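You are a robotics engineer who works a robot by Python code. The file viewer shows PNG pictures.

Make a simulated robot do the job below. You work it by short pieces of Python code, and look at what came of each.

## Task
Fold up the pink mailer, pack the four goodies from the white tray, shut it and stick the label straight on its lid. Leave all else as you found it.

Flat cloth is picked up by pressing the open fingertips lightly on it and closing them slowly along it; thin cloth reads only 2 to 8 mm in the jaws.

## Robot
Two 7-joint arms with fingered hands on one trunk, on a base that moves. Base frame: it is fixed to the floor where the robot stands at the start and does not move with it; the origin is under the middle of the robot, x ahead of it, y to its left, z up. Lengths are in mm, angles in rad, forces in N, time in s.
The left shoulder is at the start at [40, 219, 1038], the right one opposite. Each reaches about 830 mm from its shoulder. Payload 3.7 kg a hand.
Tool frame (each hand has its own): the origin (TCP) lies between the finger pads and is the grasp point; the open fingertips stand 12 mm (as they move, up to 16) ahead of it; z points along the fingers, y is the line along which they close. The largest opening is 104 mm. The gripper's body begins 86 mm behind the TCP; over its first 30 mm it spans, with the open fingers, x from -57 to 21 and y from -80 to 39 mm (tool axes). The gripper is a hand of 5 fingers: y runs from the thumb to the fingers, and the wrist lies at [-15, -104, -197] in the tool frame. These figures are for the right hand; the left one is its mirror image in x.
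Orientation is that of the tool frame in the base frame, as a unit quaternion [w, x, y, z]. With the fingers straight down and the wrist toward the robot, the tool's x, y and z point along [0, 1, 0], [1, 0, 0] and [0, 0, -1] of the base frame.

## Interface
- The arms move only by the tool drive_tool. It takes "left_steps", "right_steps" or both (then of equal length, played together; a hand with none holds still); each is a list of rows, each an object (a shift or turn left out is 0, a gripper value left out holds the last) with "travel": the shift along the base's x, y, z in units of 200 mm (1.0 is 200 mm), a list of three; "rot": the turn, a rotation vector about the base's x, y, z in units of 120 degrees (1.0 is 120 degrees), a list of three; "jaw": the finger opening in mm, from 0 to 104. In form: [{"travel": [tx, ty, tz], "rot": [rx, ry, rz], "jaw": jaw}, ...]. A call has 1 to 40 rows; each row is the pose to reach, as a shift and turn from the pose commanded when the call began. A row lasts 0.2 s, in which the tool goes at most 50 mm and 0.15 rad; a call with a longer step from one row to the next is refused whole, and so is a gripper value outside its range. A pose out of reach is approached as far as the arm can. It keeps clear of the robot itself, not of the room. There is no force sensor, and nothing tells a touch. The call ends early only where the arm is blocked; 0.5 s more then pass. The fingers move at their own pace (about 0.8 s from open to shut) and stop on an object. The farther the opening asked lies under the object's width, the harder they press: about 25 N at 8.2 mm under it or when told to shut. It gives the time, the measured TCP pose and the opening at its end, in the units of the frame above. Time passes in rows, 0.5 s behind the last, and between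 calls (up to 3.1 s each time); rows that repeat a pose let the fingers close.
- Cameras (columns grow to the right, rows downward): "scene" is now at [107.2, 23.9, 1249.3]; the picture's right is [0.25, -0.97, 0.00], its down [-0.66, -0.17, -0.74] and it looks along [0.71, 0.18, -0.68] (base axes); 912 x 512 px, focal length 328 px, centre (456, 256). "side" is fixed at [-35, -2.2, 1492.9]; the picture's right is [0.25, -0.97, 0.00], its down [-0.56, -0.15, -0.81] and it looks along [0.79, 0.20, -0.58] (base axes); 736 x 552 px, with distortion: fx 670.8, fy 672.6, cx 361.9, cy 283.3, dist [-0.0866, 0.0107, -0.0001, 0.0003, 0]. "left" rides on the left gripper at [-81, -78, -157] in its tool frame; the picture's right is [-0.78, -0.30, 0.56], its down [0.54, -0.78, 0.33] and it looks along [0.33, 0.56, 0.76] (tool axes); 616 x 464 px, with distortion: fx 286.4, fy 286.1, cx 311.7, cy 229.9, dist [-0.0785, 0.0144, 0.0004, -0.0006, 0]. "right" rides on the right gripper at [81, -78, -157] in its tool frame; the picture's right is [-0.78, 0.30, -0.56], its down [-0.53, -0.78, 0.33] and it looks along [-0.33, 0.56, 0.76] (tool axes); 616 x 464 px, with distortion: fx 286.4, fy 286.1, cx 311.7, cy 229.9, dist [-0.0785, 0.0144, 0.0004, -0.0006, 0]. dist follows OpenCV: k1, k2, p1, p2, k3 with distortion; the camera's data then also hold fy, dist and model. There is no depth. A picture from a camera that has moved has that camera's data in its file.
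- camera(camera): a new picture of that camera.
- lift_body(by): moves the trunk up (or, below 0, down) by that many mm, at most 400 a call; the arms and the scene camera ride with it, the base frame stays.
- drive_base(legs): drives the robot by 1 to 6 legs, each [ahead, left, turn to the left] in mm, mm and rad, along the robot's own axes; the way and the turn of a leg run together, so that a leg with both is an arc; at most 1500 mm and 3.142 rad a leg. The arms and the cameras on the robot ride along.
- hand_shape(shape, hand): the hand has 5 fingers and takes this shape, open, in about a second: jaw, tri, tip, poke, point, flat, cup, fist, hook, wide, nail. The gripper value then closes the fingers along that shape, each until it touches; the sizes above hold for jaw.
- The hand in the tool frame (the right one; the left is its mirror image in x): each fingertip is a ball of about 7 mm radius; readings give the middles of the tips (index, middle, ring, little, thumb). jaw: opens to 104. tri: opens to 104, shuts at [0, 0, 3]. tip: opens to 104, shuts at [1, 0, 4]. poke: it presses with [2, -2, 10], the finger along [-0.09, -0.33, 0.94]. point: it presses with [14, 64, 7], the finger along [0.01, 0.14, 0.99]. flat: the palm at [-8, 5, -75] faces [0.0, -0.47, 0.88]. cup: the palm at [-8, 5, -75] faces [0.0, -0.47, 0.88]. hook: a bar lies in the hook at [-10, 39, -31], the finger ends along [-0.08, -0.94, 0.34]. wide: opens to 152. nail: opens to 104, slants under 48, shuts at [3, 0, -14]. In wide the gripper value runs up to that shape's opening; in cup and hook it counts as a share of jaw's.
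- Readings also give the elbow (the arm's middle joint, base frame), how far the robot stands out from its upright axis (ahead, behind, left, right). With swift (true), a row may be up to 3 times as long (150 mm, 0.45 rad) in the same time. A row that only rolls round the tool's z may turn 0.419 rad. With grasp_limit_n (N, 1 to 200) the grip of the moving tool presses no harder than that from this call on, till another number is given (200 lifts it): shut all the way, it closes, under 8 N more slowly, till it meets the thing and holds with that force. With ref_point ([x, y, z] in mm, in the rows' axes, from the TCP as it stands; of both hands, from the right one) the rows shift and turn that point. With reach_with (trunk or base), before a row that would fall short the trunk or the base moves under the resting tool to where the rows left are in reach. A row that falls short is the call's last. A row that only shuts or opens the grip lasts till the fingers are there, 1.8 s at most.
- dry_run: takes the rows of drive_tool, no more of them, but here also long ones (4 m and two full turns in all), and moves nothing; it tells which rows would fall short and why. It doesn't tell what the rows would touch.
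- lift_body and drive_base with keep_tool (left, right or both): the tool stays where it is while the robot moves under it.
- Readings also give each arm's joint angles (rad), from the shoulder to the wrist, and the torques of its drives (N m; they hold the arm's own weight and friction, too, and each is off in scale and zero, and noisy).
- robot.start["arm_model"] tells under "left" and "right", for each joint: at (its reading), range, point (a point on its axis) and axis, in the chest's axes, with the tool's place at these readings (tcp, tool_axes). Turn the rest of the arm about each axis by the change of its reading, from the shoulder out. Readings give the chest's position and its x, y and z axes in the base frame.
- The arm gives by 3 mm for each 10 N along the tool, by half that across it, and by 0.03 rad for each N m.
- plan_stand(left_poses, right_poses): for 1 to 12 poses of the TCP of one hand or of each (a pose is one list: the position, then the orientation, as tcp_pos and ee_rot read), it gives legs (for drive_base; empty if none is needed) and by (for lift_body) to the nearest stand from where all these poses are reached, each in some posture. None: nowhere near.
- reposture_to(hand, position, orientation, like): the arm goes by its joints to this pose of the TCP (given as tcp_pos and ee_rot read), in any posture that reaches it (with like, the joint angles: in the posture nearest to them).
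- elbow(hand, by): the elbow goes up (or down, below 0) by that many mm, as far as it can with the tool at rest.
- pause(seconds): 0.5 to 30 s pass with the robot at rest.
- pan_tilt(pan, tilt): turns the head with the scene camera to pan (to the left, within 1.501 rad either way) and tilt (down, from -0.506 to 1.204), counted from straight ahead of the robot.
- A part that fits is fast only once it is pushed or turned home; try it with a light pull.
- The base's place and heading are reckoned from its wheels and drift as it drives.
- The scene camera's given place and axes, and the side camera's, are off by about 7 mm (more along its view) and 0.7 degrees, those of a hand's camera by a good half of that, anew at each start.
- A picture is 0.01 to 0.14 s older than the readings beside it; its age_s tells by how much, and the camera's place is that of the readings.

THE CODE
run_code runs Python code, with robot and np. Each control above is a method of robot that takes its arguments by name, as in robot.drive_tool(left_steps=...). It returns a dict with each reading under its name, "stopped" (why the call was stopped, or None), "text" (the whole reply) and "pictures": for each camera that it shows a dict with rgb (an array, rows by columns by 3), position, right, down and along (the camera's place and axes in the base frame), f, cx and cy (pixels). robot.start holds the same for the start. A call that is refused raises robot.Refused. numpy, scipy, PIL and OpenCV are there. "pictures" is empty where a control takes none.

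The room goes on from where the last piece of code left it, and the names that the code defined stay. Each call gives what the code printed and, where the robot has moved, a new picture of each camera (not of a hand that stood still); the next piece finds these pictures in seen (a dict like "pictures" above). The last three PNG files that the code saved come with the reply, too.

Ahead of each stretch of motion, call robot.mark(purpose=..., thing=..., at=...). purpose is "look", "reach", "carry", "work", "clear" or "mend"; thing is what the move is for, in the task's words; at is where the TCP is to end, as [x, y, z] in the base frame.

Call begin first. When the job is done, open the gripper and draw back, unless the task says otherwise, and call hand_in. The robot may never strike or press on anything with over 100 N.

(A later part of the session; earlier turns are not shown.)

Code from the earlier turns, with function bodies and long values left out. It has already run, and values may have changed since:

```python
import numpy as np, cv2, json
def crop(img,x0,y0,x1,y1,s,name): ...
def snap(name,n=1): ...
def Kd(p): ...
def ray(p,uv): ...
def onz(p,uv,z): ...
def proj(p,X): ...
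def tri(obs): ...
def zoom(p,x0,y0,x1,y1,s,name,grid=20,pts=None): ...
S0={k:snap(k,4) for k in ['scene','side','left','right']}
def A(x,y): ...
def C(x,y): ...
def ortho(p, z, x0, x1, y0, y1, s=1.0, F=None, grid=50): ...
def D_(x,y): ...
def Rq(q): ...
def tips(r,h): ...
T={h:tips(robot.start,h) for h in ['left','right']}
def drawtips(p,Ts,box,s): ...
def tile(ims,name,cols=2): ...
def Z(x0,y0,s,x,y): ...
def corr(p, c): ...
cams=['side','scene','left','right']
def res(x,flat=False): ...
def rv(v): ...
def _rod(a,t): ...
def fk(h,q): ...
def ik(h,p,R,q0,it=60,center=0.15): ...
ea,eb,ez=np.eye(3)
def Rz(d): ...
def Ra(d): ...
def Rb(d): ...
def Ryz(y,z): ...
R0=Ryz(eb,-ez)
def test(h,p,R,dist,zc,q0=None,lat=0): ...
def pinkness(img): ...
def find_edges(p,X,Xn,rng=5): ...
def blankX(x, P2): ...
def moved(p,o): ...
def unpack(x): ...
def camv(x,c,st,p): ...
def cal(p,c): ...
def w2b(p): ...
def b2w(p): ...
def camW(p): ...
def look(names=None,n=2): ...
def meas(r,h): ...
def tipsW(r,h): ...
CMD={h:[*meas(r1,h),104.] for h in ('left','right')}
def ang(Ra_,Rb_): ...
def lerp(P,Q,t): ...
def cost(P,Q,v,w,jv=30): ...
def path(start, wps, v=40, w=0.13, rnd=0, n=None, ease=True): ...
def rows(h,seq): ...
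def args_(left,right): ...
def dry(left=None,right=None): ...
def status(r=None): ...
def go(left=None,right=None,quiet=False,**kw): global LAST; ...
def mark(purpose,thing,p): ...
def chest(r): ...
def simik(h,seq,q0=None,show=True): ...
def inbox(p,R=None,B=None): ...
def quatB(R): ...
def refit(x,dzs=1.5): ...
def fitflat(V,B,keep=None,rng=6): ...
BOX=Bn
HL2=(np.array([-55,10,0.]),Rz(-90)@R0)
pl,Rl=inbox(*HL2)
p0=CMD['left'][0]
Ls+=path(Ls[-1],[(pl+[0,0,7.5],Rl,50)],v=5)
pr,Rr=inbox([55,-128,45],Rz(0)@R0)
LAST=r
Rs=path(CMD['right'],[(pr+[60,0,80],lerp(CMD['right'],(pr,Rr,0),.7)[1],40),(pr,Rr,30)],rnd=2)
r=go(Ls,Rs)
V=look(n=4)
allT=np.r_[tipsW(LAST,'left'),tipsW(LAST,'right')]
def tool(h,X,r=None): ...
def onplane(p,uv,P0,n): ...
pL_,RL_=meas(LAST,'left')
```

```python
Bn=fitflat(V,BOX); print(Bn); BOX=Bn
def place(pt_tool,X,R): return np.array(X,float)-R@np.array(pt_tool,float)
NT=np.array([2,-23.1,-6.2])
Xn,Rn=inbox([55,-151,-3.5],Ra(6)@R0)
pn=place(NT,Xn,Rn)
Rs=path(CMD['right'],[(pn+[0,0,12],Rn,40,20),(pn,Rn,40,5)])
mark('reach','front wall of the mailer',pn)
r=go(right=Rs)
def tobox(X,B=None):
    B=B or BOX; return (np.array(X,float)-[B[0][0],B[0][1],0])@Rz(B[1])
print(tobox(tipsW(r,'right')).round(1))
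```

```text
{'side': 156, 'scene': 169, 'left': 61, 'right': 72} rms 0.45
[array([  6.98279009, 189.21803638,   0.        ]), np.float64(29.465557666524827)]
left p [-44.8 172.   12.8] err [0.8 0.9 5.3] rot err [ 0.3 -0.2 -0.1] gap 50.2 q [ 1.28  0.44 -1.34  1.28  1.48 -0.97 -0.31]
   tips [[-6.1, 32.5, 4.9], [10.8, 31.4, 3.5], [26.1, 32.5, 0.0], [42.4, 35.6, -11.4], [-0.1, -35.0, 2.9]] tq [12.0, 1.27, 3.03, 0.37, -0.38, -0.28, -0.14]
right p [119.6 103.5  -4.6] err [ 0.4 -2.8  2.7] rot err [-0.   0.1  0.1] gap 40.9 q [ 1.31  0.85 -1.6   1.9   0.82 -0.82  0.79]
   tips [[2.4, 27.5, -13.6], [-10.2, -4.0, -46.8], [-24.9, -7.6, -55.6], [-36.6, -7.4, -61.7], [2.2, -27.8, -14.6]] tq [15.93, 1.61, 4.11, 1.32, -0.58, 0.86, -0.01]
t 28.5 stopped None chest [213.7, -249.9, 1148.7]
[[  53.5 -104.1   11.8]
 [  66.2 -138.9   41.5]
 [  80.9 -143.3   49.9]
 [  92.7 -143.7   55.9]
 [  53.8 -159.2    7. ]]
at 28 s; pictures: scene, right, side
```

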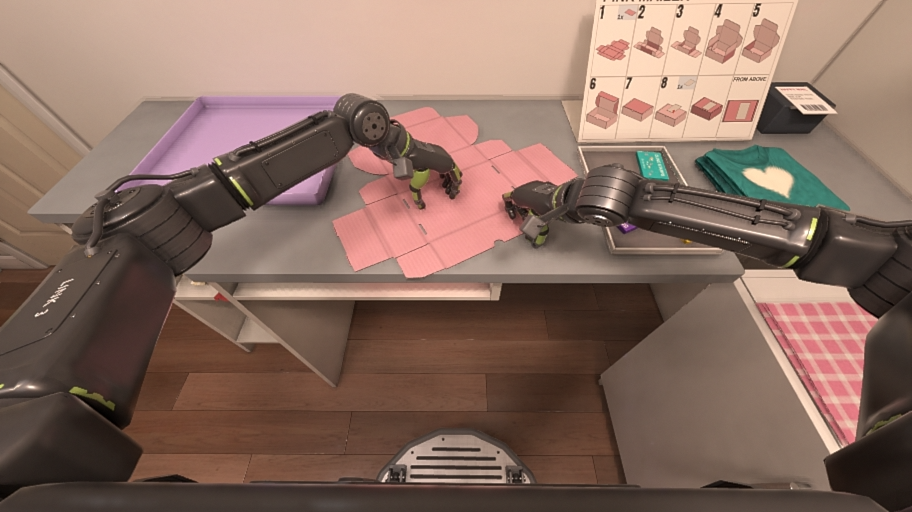

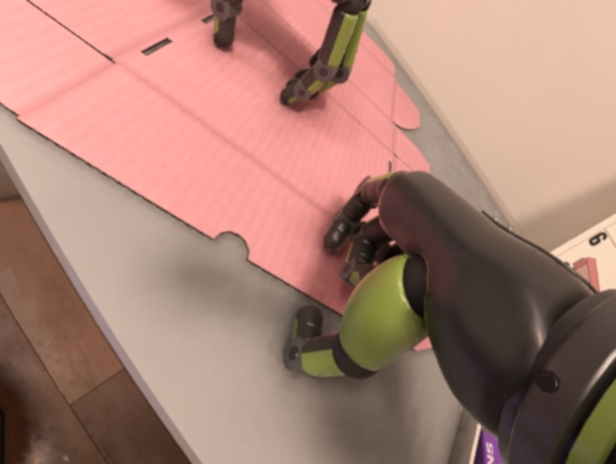

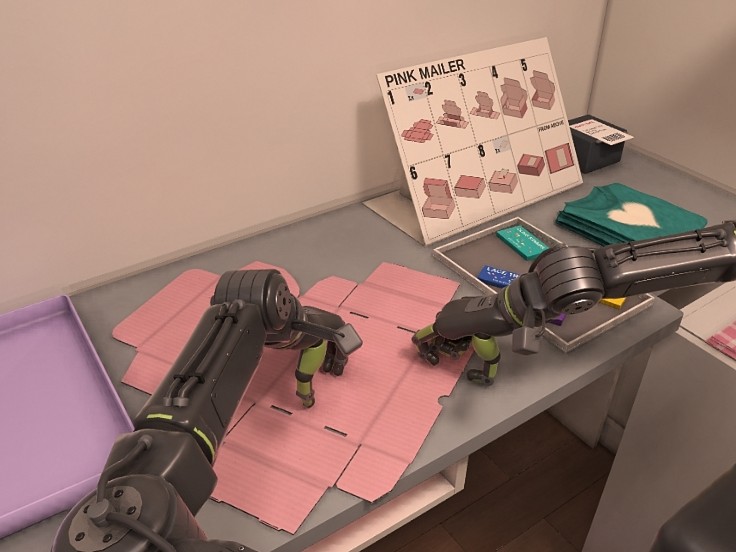

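```python
CMD['right'][0]=CMD['right'][0]+[.3,-1.9,.2]; CMD['left'][0]=CMD['left'][0]+[.3,1.4,.8]
NT=np.array([2.2,-23.2,-5.9])
def frontpt(th,r,n,a=54):
    t=np.radians(th); return np.array([a,-74.4-r*np.cos(t)+n*np.sin(t),-.7+r*np.sin(t)+n*np.cos(t)])
w0=place(NT,inbox([54,-141,-3]),Rn)
Rs=path(CMD['right'],[(w0,Rn,40)],v=6)
wps=[(place(NT,inbox(frontpt(th,68.3-np.interp(th,[0,15,45],[2.5,3,3.5]),-1)),Rn),Rn,40) for th in range(3,36,4)]
Rs+=path(Rs[-1],wps,v=8)
mark('work','front wall of the mailer',wps[-1][0])
r=go(right=Rs)
print(tobox(tipsW(r,'right')).round(1))
```

```text
left p [-45.5 171.2  13.1] err [-0.2 -1.2  4.8] rot err [ 0.2 -0.  -0.1] gap 49.1 q [ 1.29  0.44 -1.33  1.28  1.48 -0.98 -0.31]
   tips [[-5.6, 32.0, 4.9], [10.9, 31.1, 3.8], [26.1, 32.5, 0.0], [42.4, 35.6, -11.4], [0.8, -32.0, 2.5]] tq [12.25, -0.51, 2.71, 0.01, -0.19, -0.06, -0.14]
right p [110.3 125.8  31.9] err [ 2.9 -0.1 -0.4] rot err [-0.   0.1  0.1] gap 41.1 q [ 1.42  0.8  -1.59  1.84  0.96 -0.86  0.74]
   tips [[2.4, 27.5, -13.6], [-10.2, -4.0, -46.8], [-24.9, -7.6, -55.6], [-36.6, -7.4, -61.7], [2.2, -27.8, -14.6]] tq [16.36, 0.87, 3.99, 0.82, -0.63, 0.96, 0.03]
t 30.8 stopped None chest [214.3, -248.5, 1146.7]
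[[  56.3  -80.1   48.3]
 [  69.  -114.9   78. ]
 [  83.7 -119.4   86.4]
 [  95.4 -119.8   92.4]
 [  56.6 -135.2   43.5]]
at 31 s; pictures: scene, right, side
```

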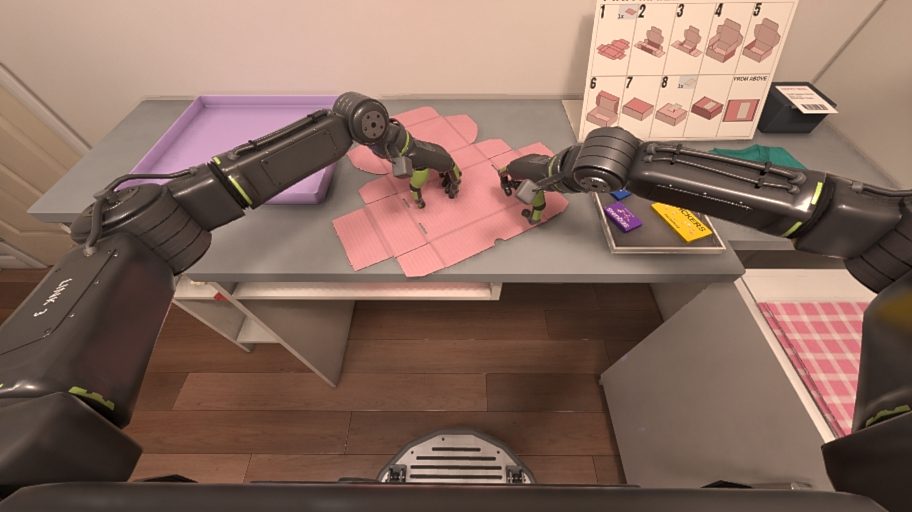

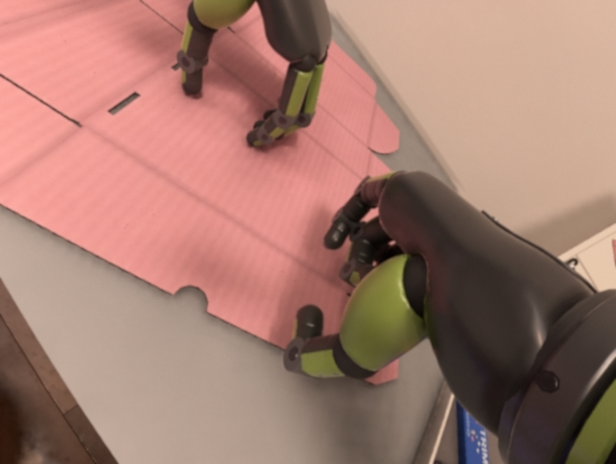

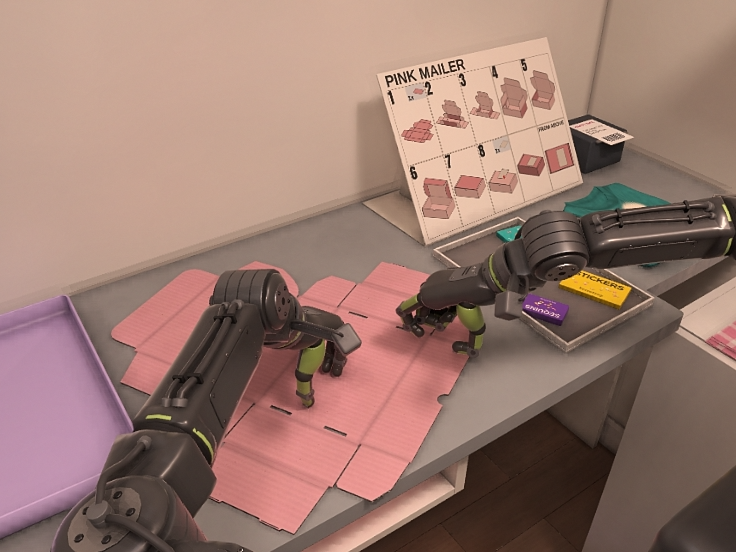

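```python
Vp=V; V=look(n=3)
print(fitflat({'side':Vp['side']},BOX),fitflat({'side':V['side']},BOX))
Bn=fitflat(V,BOX); print(Bn); BOX=Bn
zoom(V['right'],100,220,340,400,6,'a.png')
zoom(V['left'],380,0,616,330,4,'b.png')
```

```text
{'side': 156} rms 0.33
{'side': 151} rms 0.37
[array([  7.57765115, 189.47376056,   0.        ]), np.float64(29.432096537540637)] [array([  7.08751129, 190.50245951,   0.        ]), np.float64(29.73972002642281)]
{'side': 151, 'scene': 168, 'left': 46, 'right': 65} rms 0.46
[array([  6.48191605, 190.29208265,   0.        ]), np.float64(29.76055920025758)]
at 31 s; pictures: a.png, b.png
```

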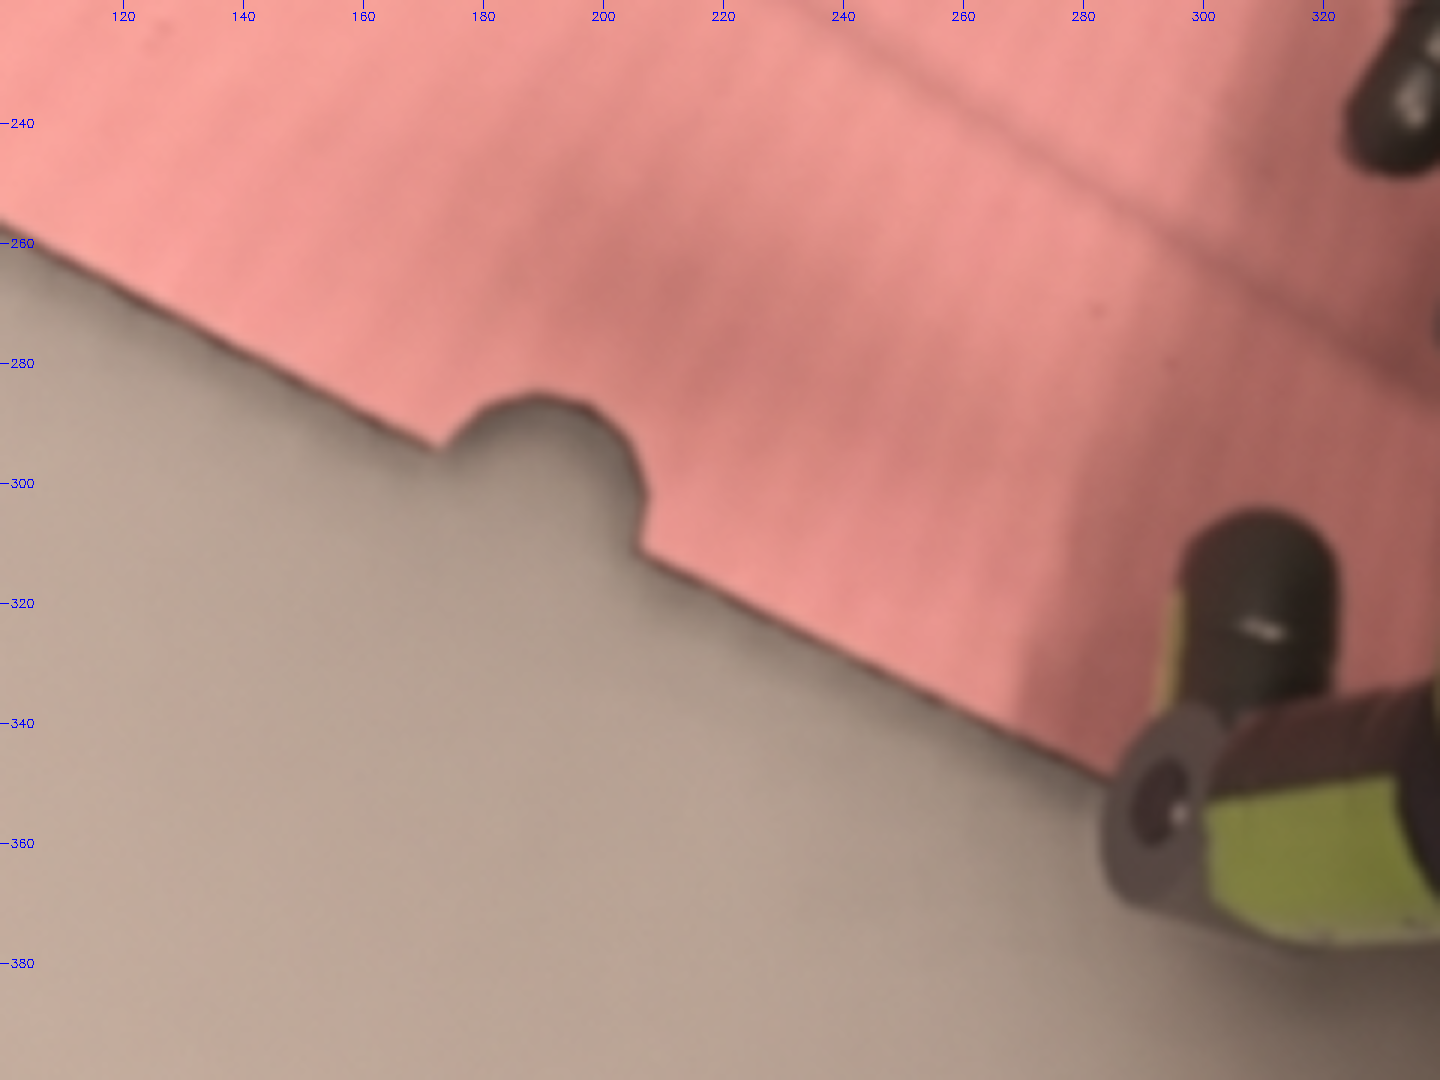

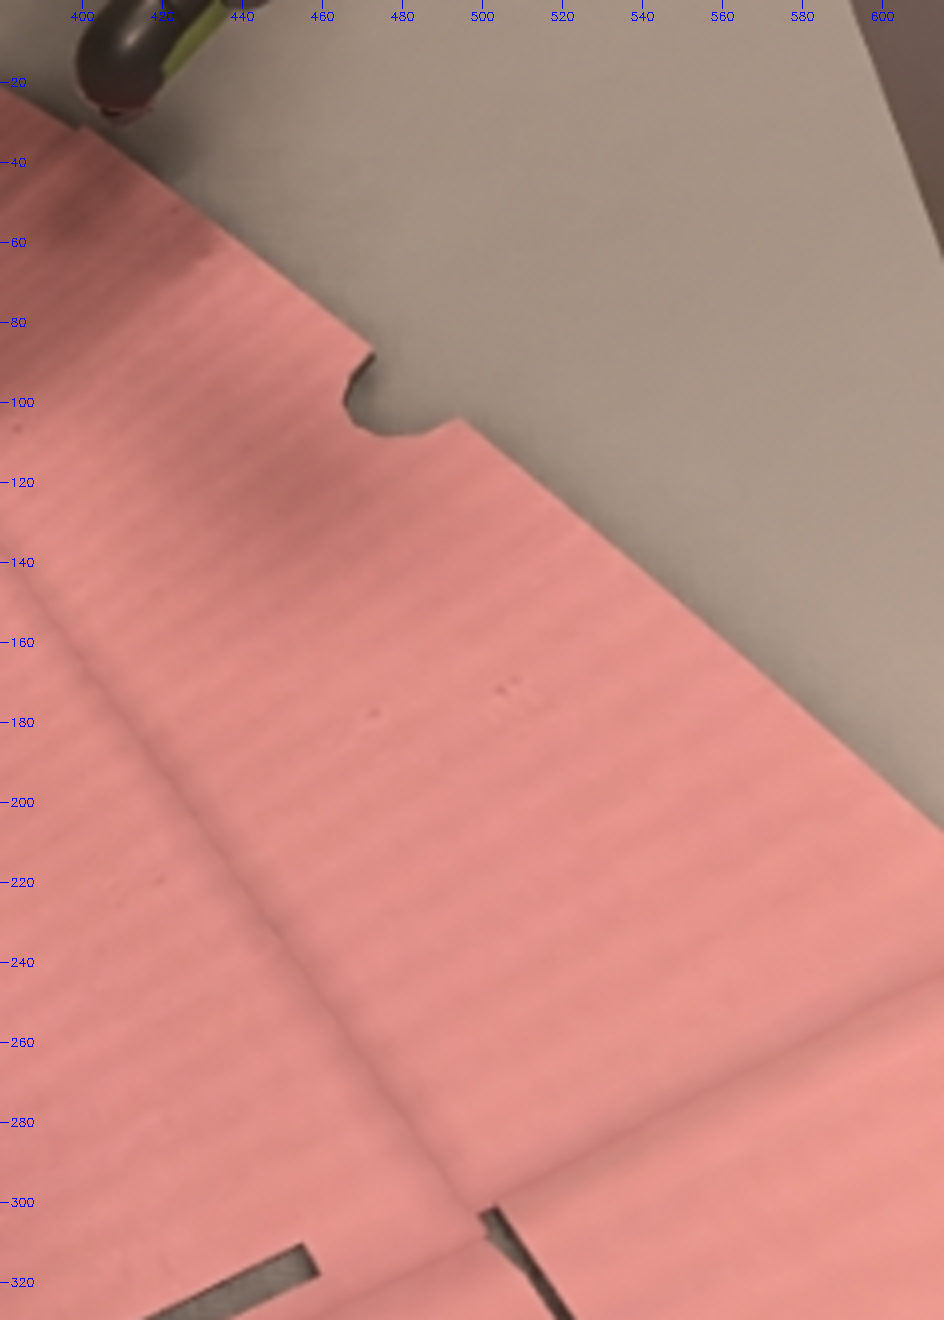

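```python
for a,b in [((172.7,294.5),(494.5,104)),((206,311),(472.7,86.7))]:
    X,e=tri([(V['right'],np.array(a)-.5),(V['left'],np.array(b)-.5)]); print(tobox(X).round(1),e)
def panelT(A):
    # frames of all panels in the box frame from the crease angles (deg); each maps flat coordinates to 3D
    s=1.005; hz=-.7
    def H(axis,pt,deg):
        R=rv(np.array(axis,float)*np.radians(deg)); pt=np.array([pt[0]*s,pt[1]*s,hz]); M=np.eye(4); M[:3,:3]=R; M[:3,3]=pt-R@pt; return M
    g=lambda k:A.get(k,0.)
    Tt={'base':np.eye(4)}
    Tt['front']=H(-ea,(0,-74),g('front')); Tt['back']=H(ea,(0,74),g('back'))
    Tt['lid']=Tt['back']@H(ea,(0,140.5),g('lid')); Tt['tuck']=Tt['lid']@H(ea,(0,284),g('tuck'))
    for S,sg in (('R',1),('L',-1)):
        ax=-eb*sg
        Tt['eF'+S]=Tt['front']@H(ax,(112.5*sg,0),g('eF'+S)); Tt['eB'+S]=Tt['back']@H(ax,(112.5*sg,0),g('eB'+S))
        Tt['dust'+S]=Tt['lid']@H(ax,(104.5*sg,0),g('dust'+S))
        Tt['out'+S]=H(ax,(115*sg,0),g('out'+S)); Tt['sp'+S]=Tt['out'+S]@H(ax,(184.5*sg,0),g('in'+S)/2); Tt['in'+S]=Tt['sp'+S]@H(ax,(191*sg,0),g('in'+S)/2)
    return Tt
POLY={'base':[(-115,-74),(115,-74),(115,74),(-115,74)],'front':[(-112.5,-74),(-112.5,-142),(-10.5,-142),(-7,-134),(0,-131),(7,-134),(10.5,-142),(112.5,-142),(112.5,-74)],'back':[(-112.5,74),(112.5,74),(112.5,140.5),(-112.5,140.5)],'lid':[(-104.5,140.5),(104.5,140.5),(104.5,284),(-104.5,284)],'tuck':[(-100,284),(100,284),(100,328),(95,341),(83,347),(-83,347),(-95,341),(-100,328)]}
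for S,sg in (('R',1),('L',-1)):
    for k,pl_ in {'eF':[(112.5,-77.5),(112.5,-140.5),(158,-137),(182,-124),(182,-80),(179,-77.5)],'eB':[(112.5,77.5),(179,77.5),(182,80),(182,124),(158,137),(112.5,139)],'dust':[(104.5,142),(112,143),(125,149),(140,165),(152,183),(163.5,203),(163.5,258),(104.5,277)],'out':[(115,-75.5),(184.5,-75.5),(184.5,75.5),(115,75.5)],'sp':[(184.5,-72),(191,-72),(191,72),(184.5,72)],'in':[(191,-72),(256.5,-68),(256.5,68),(191,72)]}.items(): POLY[k+S]=[(a*sg,b) for a,b in pl_]
def fold(k,pts,A,n=0.3,Tt=None):
    pts=np.array(pts,float).reshape(-1,2)*1.005; M=(Tt or panelT(A))[k]
    return np.c_[pts,np.full(len(pts),n)]@M[:3,:3].T+M[:3,3]
def boxW(X,B=None):
    B=B or BOX; return np.array(X,float)@Rz(B[1]).T+[B[0][0],B[0][1],0]
def overlay(p,A,B=None,s=2,box=None,tips_=True):
    im=cv2.resize(p['rgb'],None,fx=s,fy=s,interpolation=cv2.INTER_CUBIC); Tt=panelT(A)
    for k,pl_ in POLY.items():
        X=boxW(fold(k,pl_+pl_[:1],A,Tt=Tt),B)
        for a,b in zip(X[:-1],X[1:]):
            L=max(2,int(np.linalg.norm(b-a)/4)); Q=a+(b-a)*np.linspace(0,1,L)[:,None]
            c=(Q-p['position'])@np.array([p['right'],p['down'],p['along']]).T; ok=(c[:,2]>20)&(np.hypot(c[:,0],c[:,1])<1.8*c[:,2])
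            for u,v in proj(p,Q[ok]) if ok.any() else []: cv2.circle(im,(int(s*(u+.5)),int(s*(v+.5))),1,(0,0,255),-1)
    if box is not None: im=im[int(box[1]*s):int(box[3]*s),int(box[0]*s):int(box[2]*s)]
    return im
ANG={}
tile([overlay(V['right'],ANG,box=(0,0,420,400)),overlay(V['left'],ANG,box=(200,0,616,464))],'a.png')
```

```text
[ -11.3 -142.4    2.9] [array([ 1.7, -0.4]), array([1.5, 0.3])]
[  10.3 -142.2    3.1] [array([ 1.8, -0.5]), array([1.6, 0.3])]
at 31 s; pictures: a.png
```

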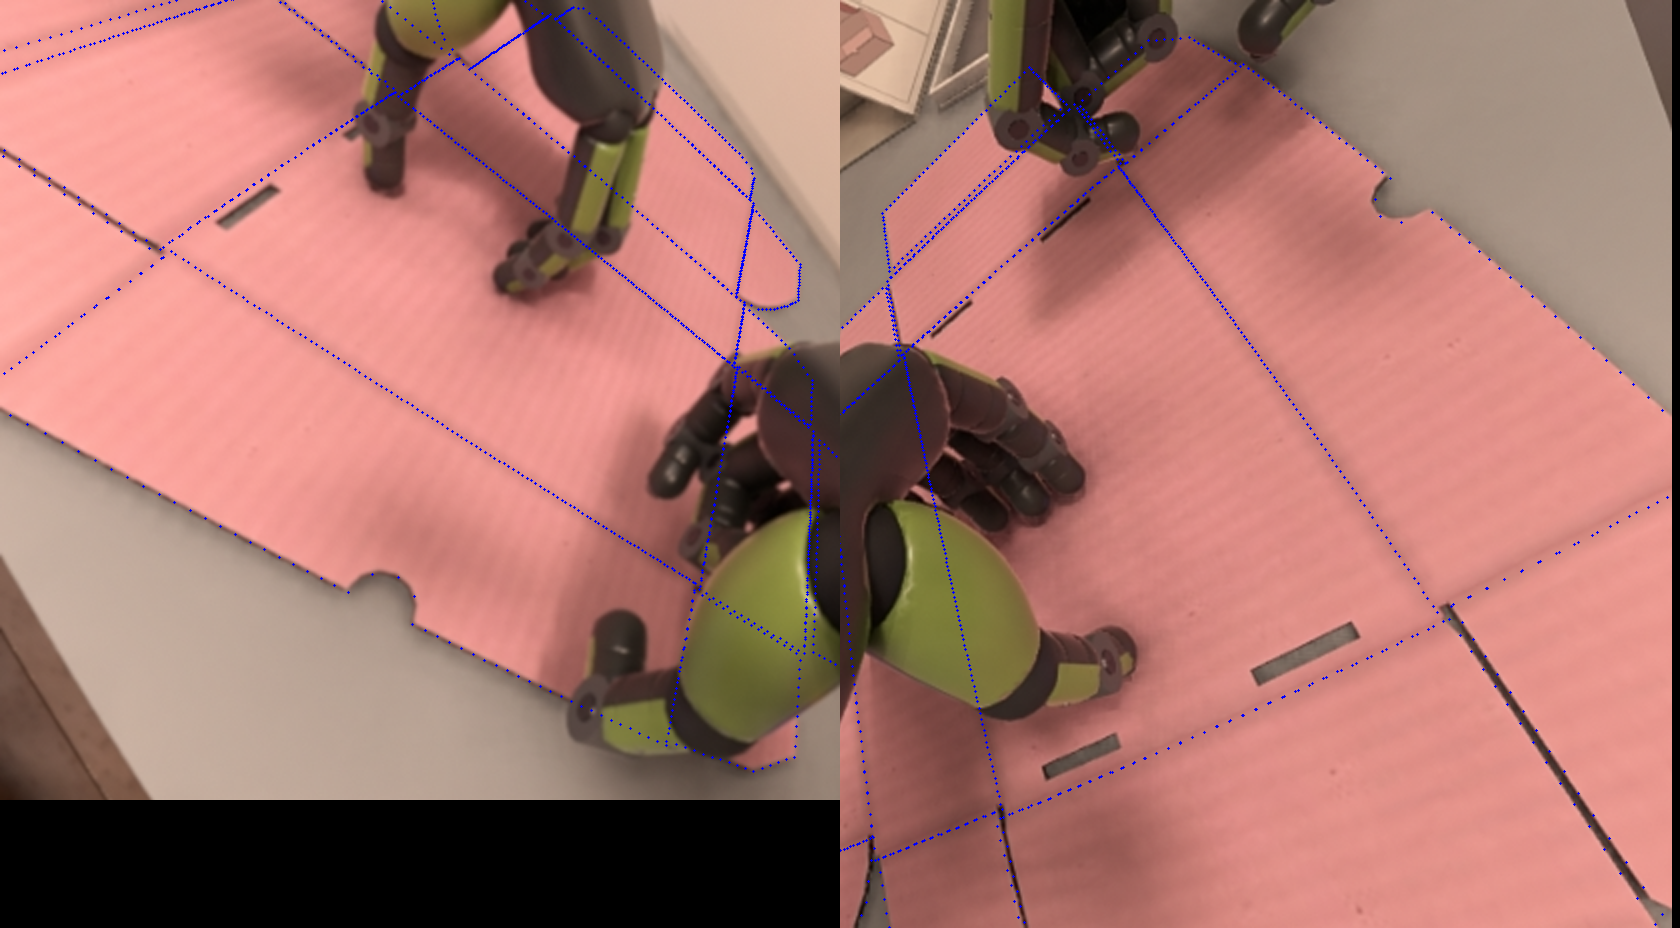

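```python
Rn=Rz(BOX[1])@Ra(6)@R0
NT=np.array([2.2,-25.2,-5.9])
pn=place(NT,inbox([54,-149,-7.5]),Rn)
Rs=path(CMD['right'],[(pn+Rz(BOX[1])@[0,-3,18],Rn,44,20),(pn,Rn,44,6)],rnd=1)
Ls=path(CMD['left'],[(CMD['left'][0]-[0,0,2],CMD['left'][1],50)])
mark('mend','front wall of the mailer',pn)
r=go(Ls,Rs)
print(tobox(tipsW(r,'right')).round(1))
def force(h,r,ref):
    # rough force on the hand from the change of joint torques against a reading ref in nearly the same posture
    q=np.array(r[h+'_joint angles']); p,R,pts,axs=fk(h,q); J=np.cross(axs,p-pts)/1000
    dt=np.array(r[h+'_joint torques'])-np.array(ref); cp,cR=chest(r)
    return cR@np.linalg.lstsq(J[:6],-dt[:6],rcond=None)[0]
print(force('right',r,[15.93,1.61,4.11,1.32,-0.58,0.86,-0.01]).round(1))
```

```text
left p [-45.7 171.7  12.9] err [-0.5 -0.8  6.6] rot err [ 0.3 -0.1 -0.1] gap 50.0 q [ 1.29  0.44 -1.33  1.27  1.48 -0.97 -0.32]
   tips [[-6.3, 31.8, 4.6], [11.0, 32.9, 3.9], [26.1, 32.5, 0.0], [42.4, 35.6, -11.4], [0.0, -32.6, 3.4]] tq [10.25, 0.3, 2.55, -0.11, -0.19, -0.28, -0.16]
right p [116.2 111.4  -6.7] err [-0.3  0.3  4. ] rot err [-0.   0.1 -0.2] gap 44.0 q [ 1.32  0.82 -1.6   1.86  0.84 -0.81  0.78]
   tips [[1.3, 28.9, -13.4], [-10.2, -4.0, -46.8], [-24.9, -7.6, -55.6], [-36.6, -7.4, -61.7], [1.0, -29.7, -15.4]] tq [13.65, 0.13, 2.28, 0.71, -0.44, 0.56, -0.06]
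t 32.6 stopped None chest [212.0, -249.8, 1147.0]
[[  54.9  -95.6    9.6]
 [  66.3 -131.8   39.4]
 [  81.  -136.3   47.8]
 [  92.7 -136.8   53.8]
 [  55.  -154.     5.5]]
[ 3.4 -3.4  7. ]
at 33 s; pictures: scene, right, side
```

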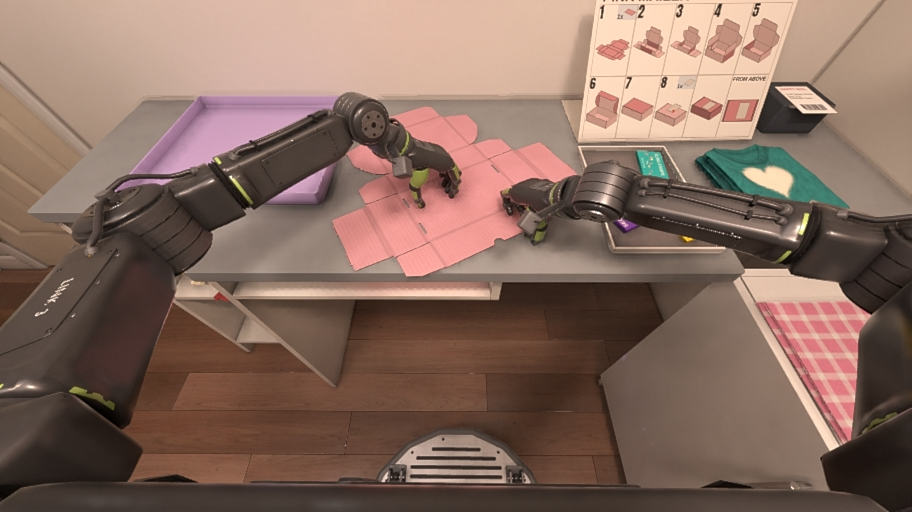

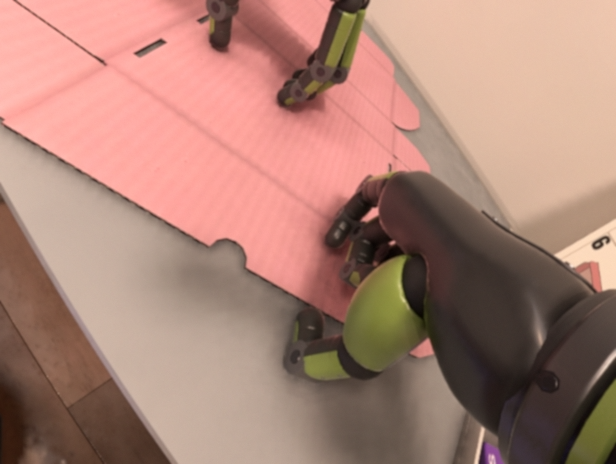

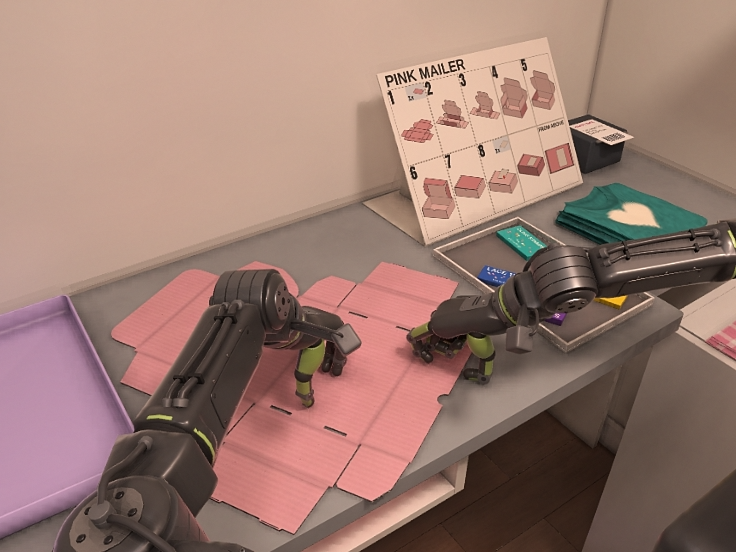

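```python
Rn=Rz(BOX[1])@Ra(9)@R0
p1=place(NT,inbox([54,-145,-7.5]),Rn); p2=place(NT,inbox([54,-137.5,-7.5]),Rn)
Rs=path(CMD['right'],[(p1,Rn,44),(p2,Rn,44)],v=4,w=.06)
mark('work','front wall of the mailer',p2)
r=go(right=Rs)
print(tobox(tipsW(r,'right')).round(1))
print(force('right',r,[15.93,1.61,4.11,1.32,-0.58,0.86,-0.01]).round(1))
V=look(n=3); Bn=fitflat(V,BOX,keep=lambda P:P[:,1]>-76); print(Bn,BOX)
zoom(V['right'],180,220,360,400,6,'a.png')
zoom(V['left'],380,0,560,150,6,'b.png')
```

```text
left p [-45.6 171.5  12.8] err [-0.3 -0.9  6.5] rot err [ 0.3 -0.1 -0.1] gap 49.9 q [ 1.29  0.44 -1.33  1.26  1.48 -0.98 -0.32]
   tips [[-6.3, 31.8, 4.6], [11.0, 32.9, 3.9], [26.1, 32.5, 0.0], [42.4, 35.6, -11.4], [0.7, -32.9, 2.5]] tq [11.28, 0.03, 2.15, 0.48, -0.1, -0.29, -0.1]
right p [112.9 118.9  -4.1] err [ 2.2 -2.3  5.3] rot err [-0.1 -0.  -0.3] gap 43.4 q [ 1.32  0.82 -1.61  1.86  0.78 -0.77  0.82]
   tips [[1.3, 28.9, -13.4], [-10.2, -4.0, -46.8], [-24.9, -7.6, -55.6], [-36.6, -7.4, -61.7], [0.6, -31.2, -14.1]] tq [13.46, -1.23, 2.43, 0.21, -0.8, 0.95, -0.02]
t 33.9 stopped None chest [211.5, -250.5, 1145.8]
[[  55.8  -88.3   13.6]
 [  67.2 -126.1   41.5]
 [  81.8 -131.1   49.6]
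 [  93.5 -131.9   55.7]
 [  56.2 -147.8    5. ]]
[ 6.8 -8.1  9.9]
{'side': 121, 'scene': 137, 'left': 39, 'right': 40} rms 0.6
[array([  5.41024046, 190.67434429,   0.        ]), np.float64(30.048366522747738)] [array([  6.48191605, 190.29208265,   0.        ]), np.float64(29.76055920025758)]
at 34 s; pictures: scene, right, side, a.png, b.png
```

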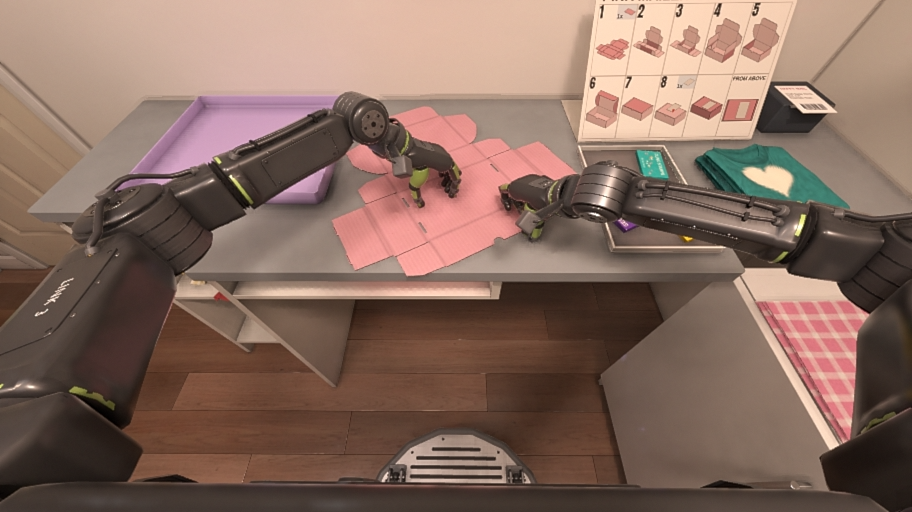

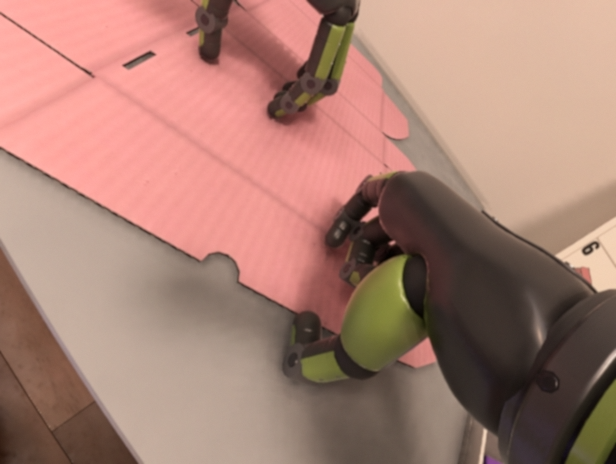

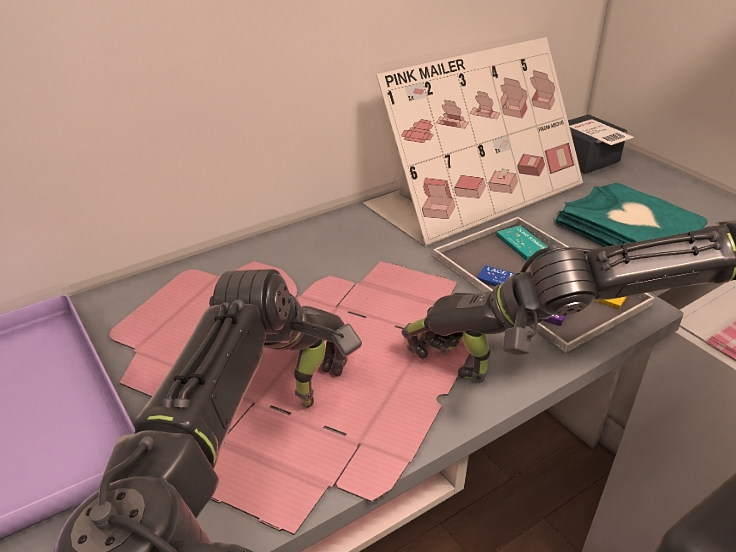

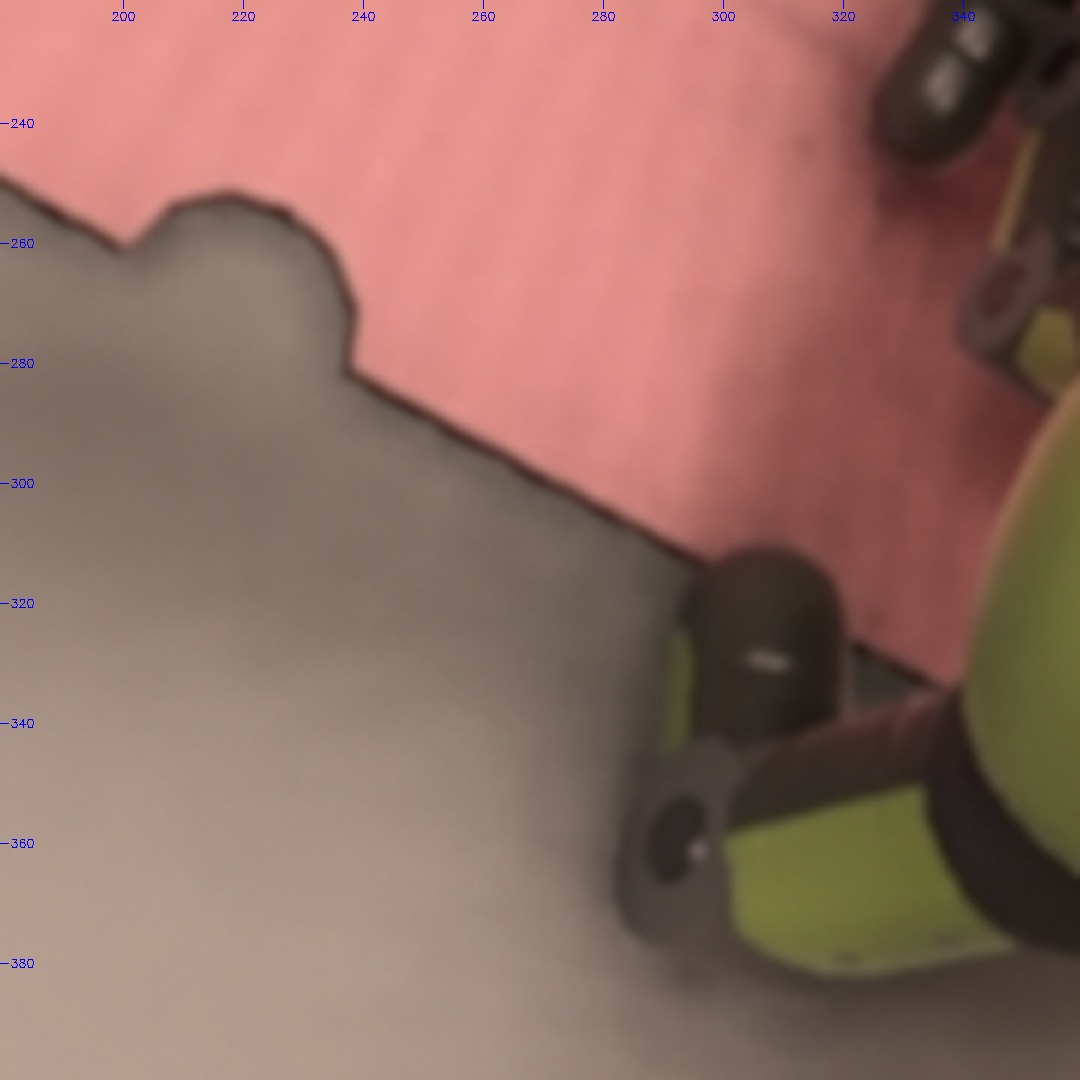

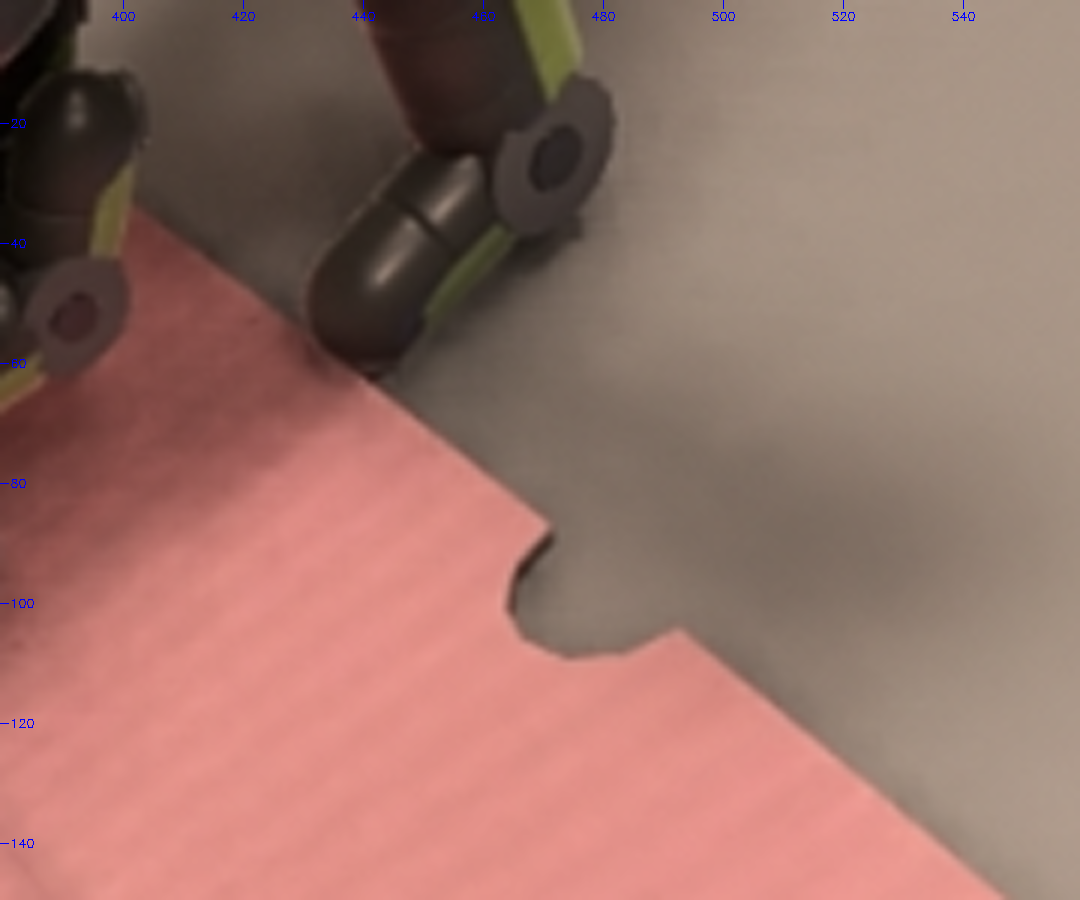

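```python
BOX=Bn
wps=[(place(NT,inbox(frontpt(th,68.3-4.3,-1)),Rn),Rn,44) for th in range(0,29,4)]
Rs=path(CMD['right'],wps,v=6)
mark('work','front wall of the mailer',wps[-1][0])
r=go(right=Rs)
print(tobox(tipsW(r,'right')).round(1))
print(force('right',r,[15.93,1.61,4.11,1.32,-0.58,0.86,-0.01]).round(1))
```

```text
left p [-46.6 173.6  12.1] err [-1.4  1.1  5.8] rot err [ 0.2  0.2 -0.3] gap 50.6 q [ 1.29  0.44 -1.33  1.27  1.48 -0.98 -0.32]
   tips [[-6.3, 31.8, 4.6], [12.2, 32.1, 4.1], [26.1, 32.5, 0.0], [42.4, 35.6, -11.4], [0.8, -34.3, 3.0]] tq [10.61, 0.28, 2.43, 0.27, -0.1, 0.01, -0.04]
right p [106.  127.8  26. ] err [-1.   0.3 -0.6] rot err [-0.   0.2 -0.1] gap 44.3 q [ 1.38  0.81 -1.58  1.86  0.87 -0.82  0.78]
   tips [[1.3, 28.9, -13.4], [-10.2, -4.0, -46.8], [-24.9, -7.6, -55.6], [-36.6, -7.4, -61.7], [1.1, -29.8, -14.8]] tq [16.85, 0.43, 3.88, 0.9, -0.69, 0.84, 0.08]
t 36.0 stopped None chest [213.0, -248.6, 1145.8]
[[  54.5  -78.4   43.8]
 [  65.9 -116.3   71.5]
 [  80.6 -121.3   79.6]
 [  92.3 -122.2   85.6]
 [  54.3 -136.6   35.9]]
[ 2.3 -3.1  1. ]
at 36 s; pictures: scene, right, side
```

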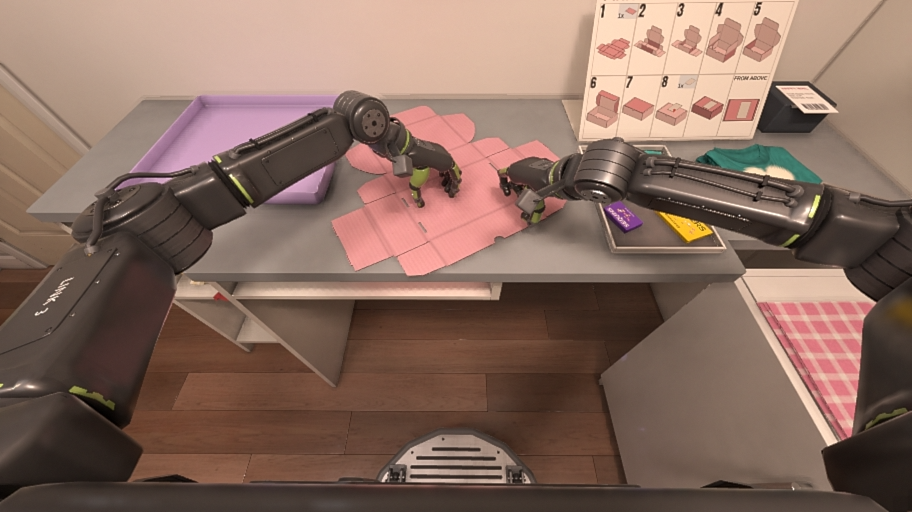

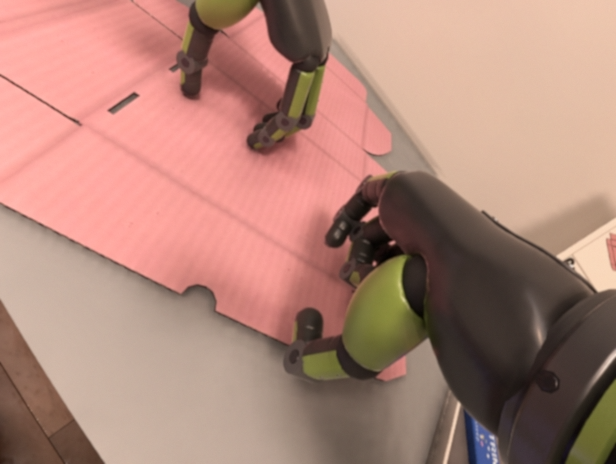

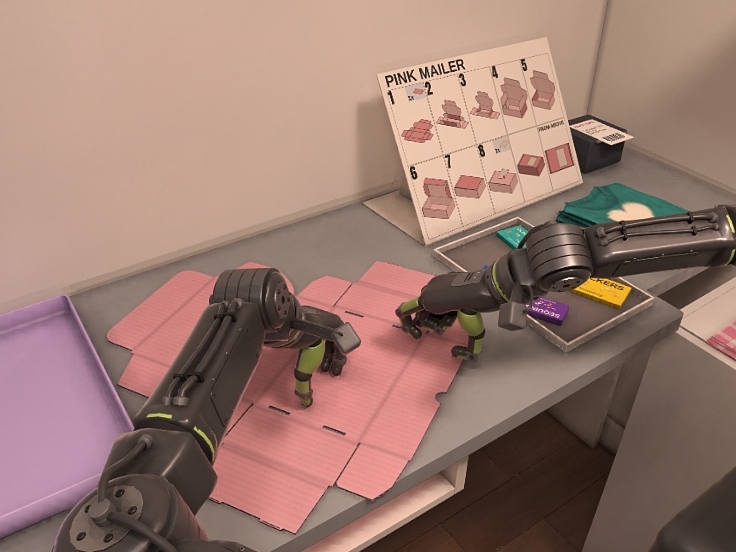

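```python
V=look(n=2); BOX=fitflat(V,BOX); BOX=fitflat(V,BOX); print(BOX)
PIV=inbox([-249,62,0.]); print(PIV)
Rl=Rb(10)@Rz(-10)@Ra(-8)@R0
IT=np.array([-6.3,32,4.7])
pl=place(IT,PIV+[0,0,7.5-3.5],Rl)
p0=CMD['left'][0]
Ls=path(CMD['left'],[(p0+[0,0,45],CMD['left'][1],50),(pl+[15,-5,55],Rl,50),(pl+[0,0,12],Rl,50,20)],rnd=2)
Ls+=path(Ls[-1],[(pl,Rl,50)],v=6)
Rn=Rz(76)@Ra(9)@R0
TC=np.array([1.1,-29.8,-14.8])
def swung(P,phi): return PIV+Rz(-phi)@(P-PIV)
c0=inbox([198,-108,2.5]); c1=inbox([190,-108,2.5])
pr=place(TC,c0,Rn)
Rs=path(CMD['right'],[(pr+[-10,-10,45],Rn,44),(pr+[0,0,10],Rn,44,20)],rnd=2); Rs+=path(Rs[-1],[(pr,Rn,44)],v=6)
dry(Ls,Rs); simik('left',Ls); simik('right',Rs)
for phi in np.arange(0,33,4): print(phi,swung(c1,phi).round(0),swung(inbox([183,-80,0]),phi).round(0))
```

```text
{'side': 146, 'scene': 168, 'left': 47, 'right': 66} rms 0.83
{'side': 146, 'scene': 168, 'left': 47, 'right': 66} rms 0.83
[array([  4.26441148, 193.28788391,   0.        ]), np.float64(30.829347598410465)]
[-241.3252      118.91892042    0.        ]
16 rows: every row is in reach
left fingertips at the last pose, as now bent (base frame): [[390.0, 301.0, 867.0], [379.0, 315.0, 870.0], [372.0, 327.0, 876.0], [366.0, 341.0, 890.0], [336.0, 265.0, 880.0]]
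right fingertips at the last pose, as now bent (base frame): [[765.0, 96.0, 874.0], [794.0, 70.0, 902.0], [810.0, 76.0, 909.0], [821.0, 81.0, 916.0], [797.0, 48.0, 866.0]]
left max err 0.0 0.000 min margin 0.60 at row 9 [ 1.41  0.92 -1.42  1.91  1.03 -1.39  0.78] end [ 1.33  0.94 -1.44  1.88  0.96 -1.32  0.79]
right max err 0.0 0.000 min margin 0.68 at row 10 [ 1.2   0.5  -1.02  0.71  1.86 -1.29 -1.32] end [ 1.2   0.5  -1.02  0.71  1.86 -1.29 -1.32]
0 [223. 198.   2.] [202. 218.   0.]
4 [227. 165.   2.] [208. 187.   0.]
8 [229. 133.   2.] [212. 156.   0.]
12 [229. 100.   2.] [213. 124.   0.]
16 [227.  67.   3.] [213.  92.   0.]
20 [222.  34.   2.] [210.  61.   0.]
24 [215.   2.   3.] [204.  29.   0.]
28 [206. -29.   2.] [197.  -2.   0.]
32 [194. -60.   2.] [188. -32.   0.]
at 36 s; pictures: scene, side
```

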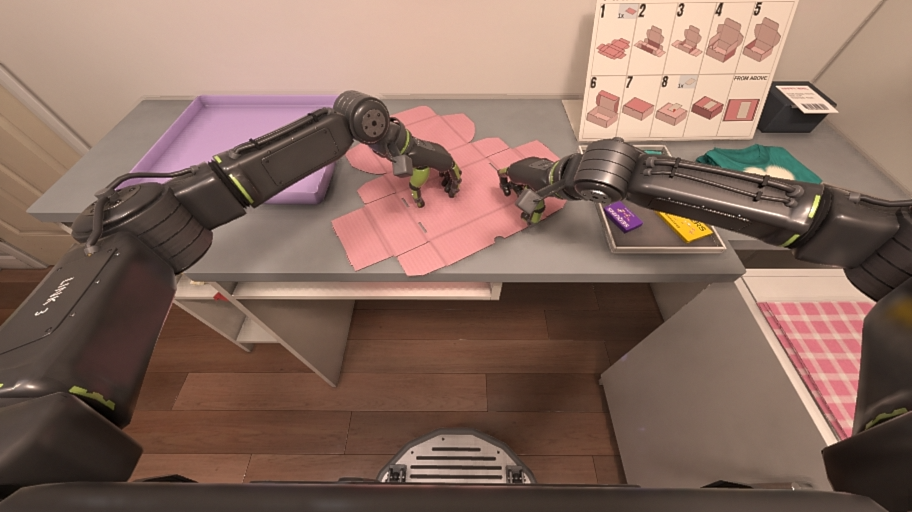

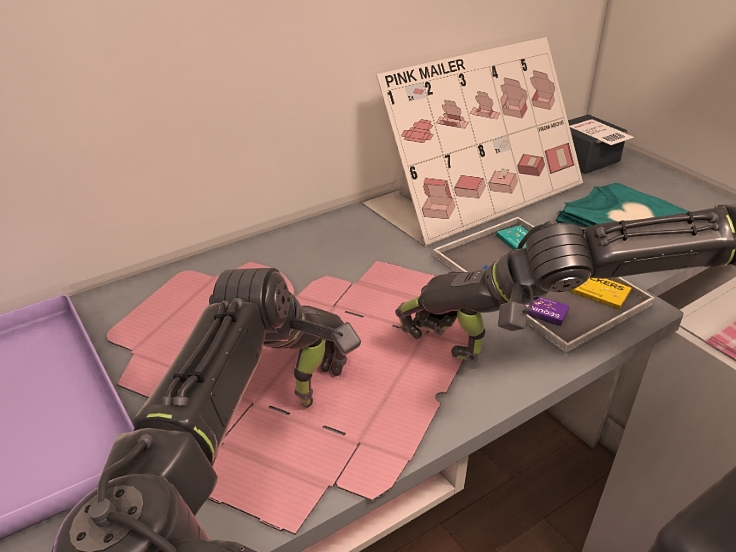

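```python
for c in cams: print(c,fitflat({c:V[c]},BOX))
tile([overlay(V['right'],ANG,box=(0,0,420,400)),overlay(V['left'],ANG,box=(200,0,616,464))],'a.png')
tile([overlay(V['side'],ANG,s=3,box=(90,240,500,540))],'b.png',1)
```

```text
{'side': 146} rms 0.28
side [array([  4.76321317, 193.72235833,   0.        ]), np.float64(30.848971802598825)]
{'scene': 167} rms 0.25
scene [array([  3.06277178, 193.10644023,   0.        ]), np.float64(30.937269776298386)]
{'left': 47} rms 0.1
left [array([  5.53679118, 191.98913327,   0.        ]), np.float64(30.87873211595261)]
{'right': 64} rms 0.41
right [array([  4.93558315, 194.17467014,   0.        ]), np.float64(31.013431115151032)]
at 36 s; pictures: a.png, b.png
```

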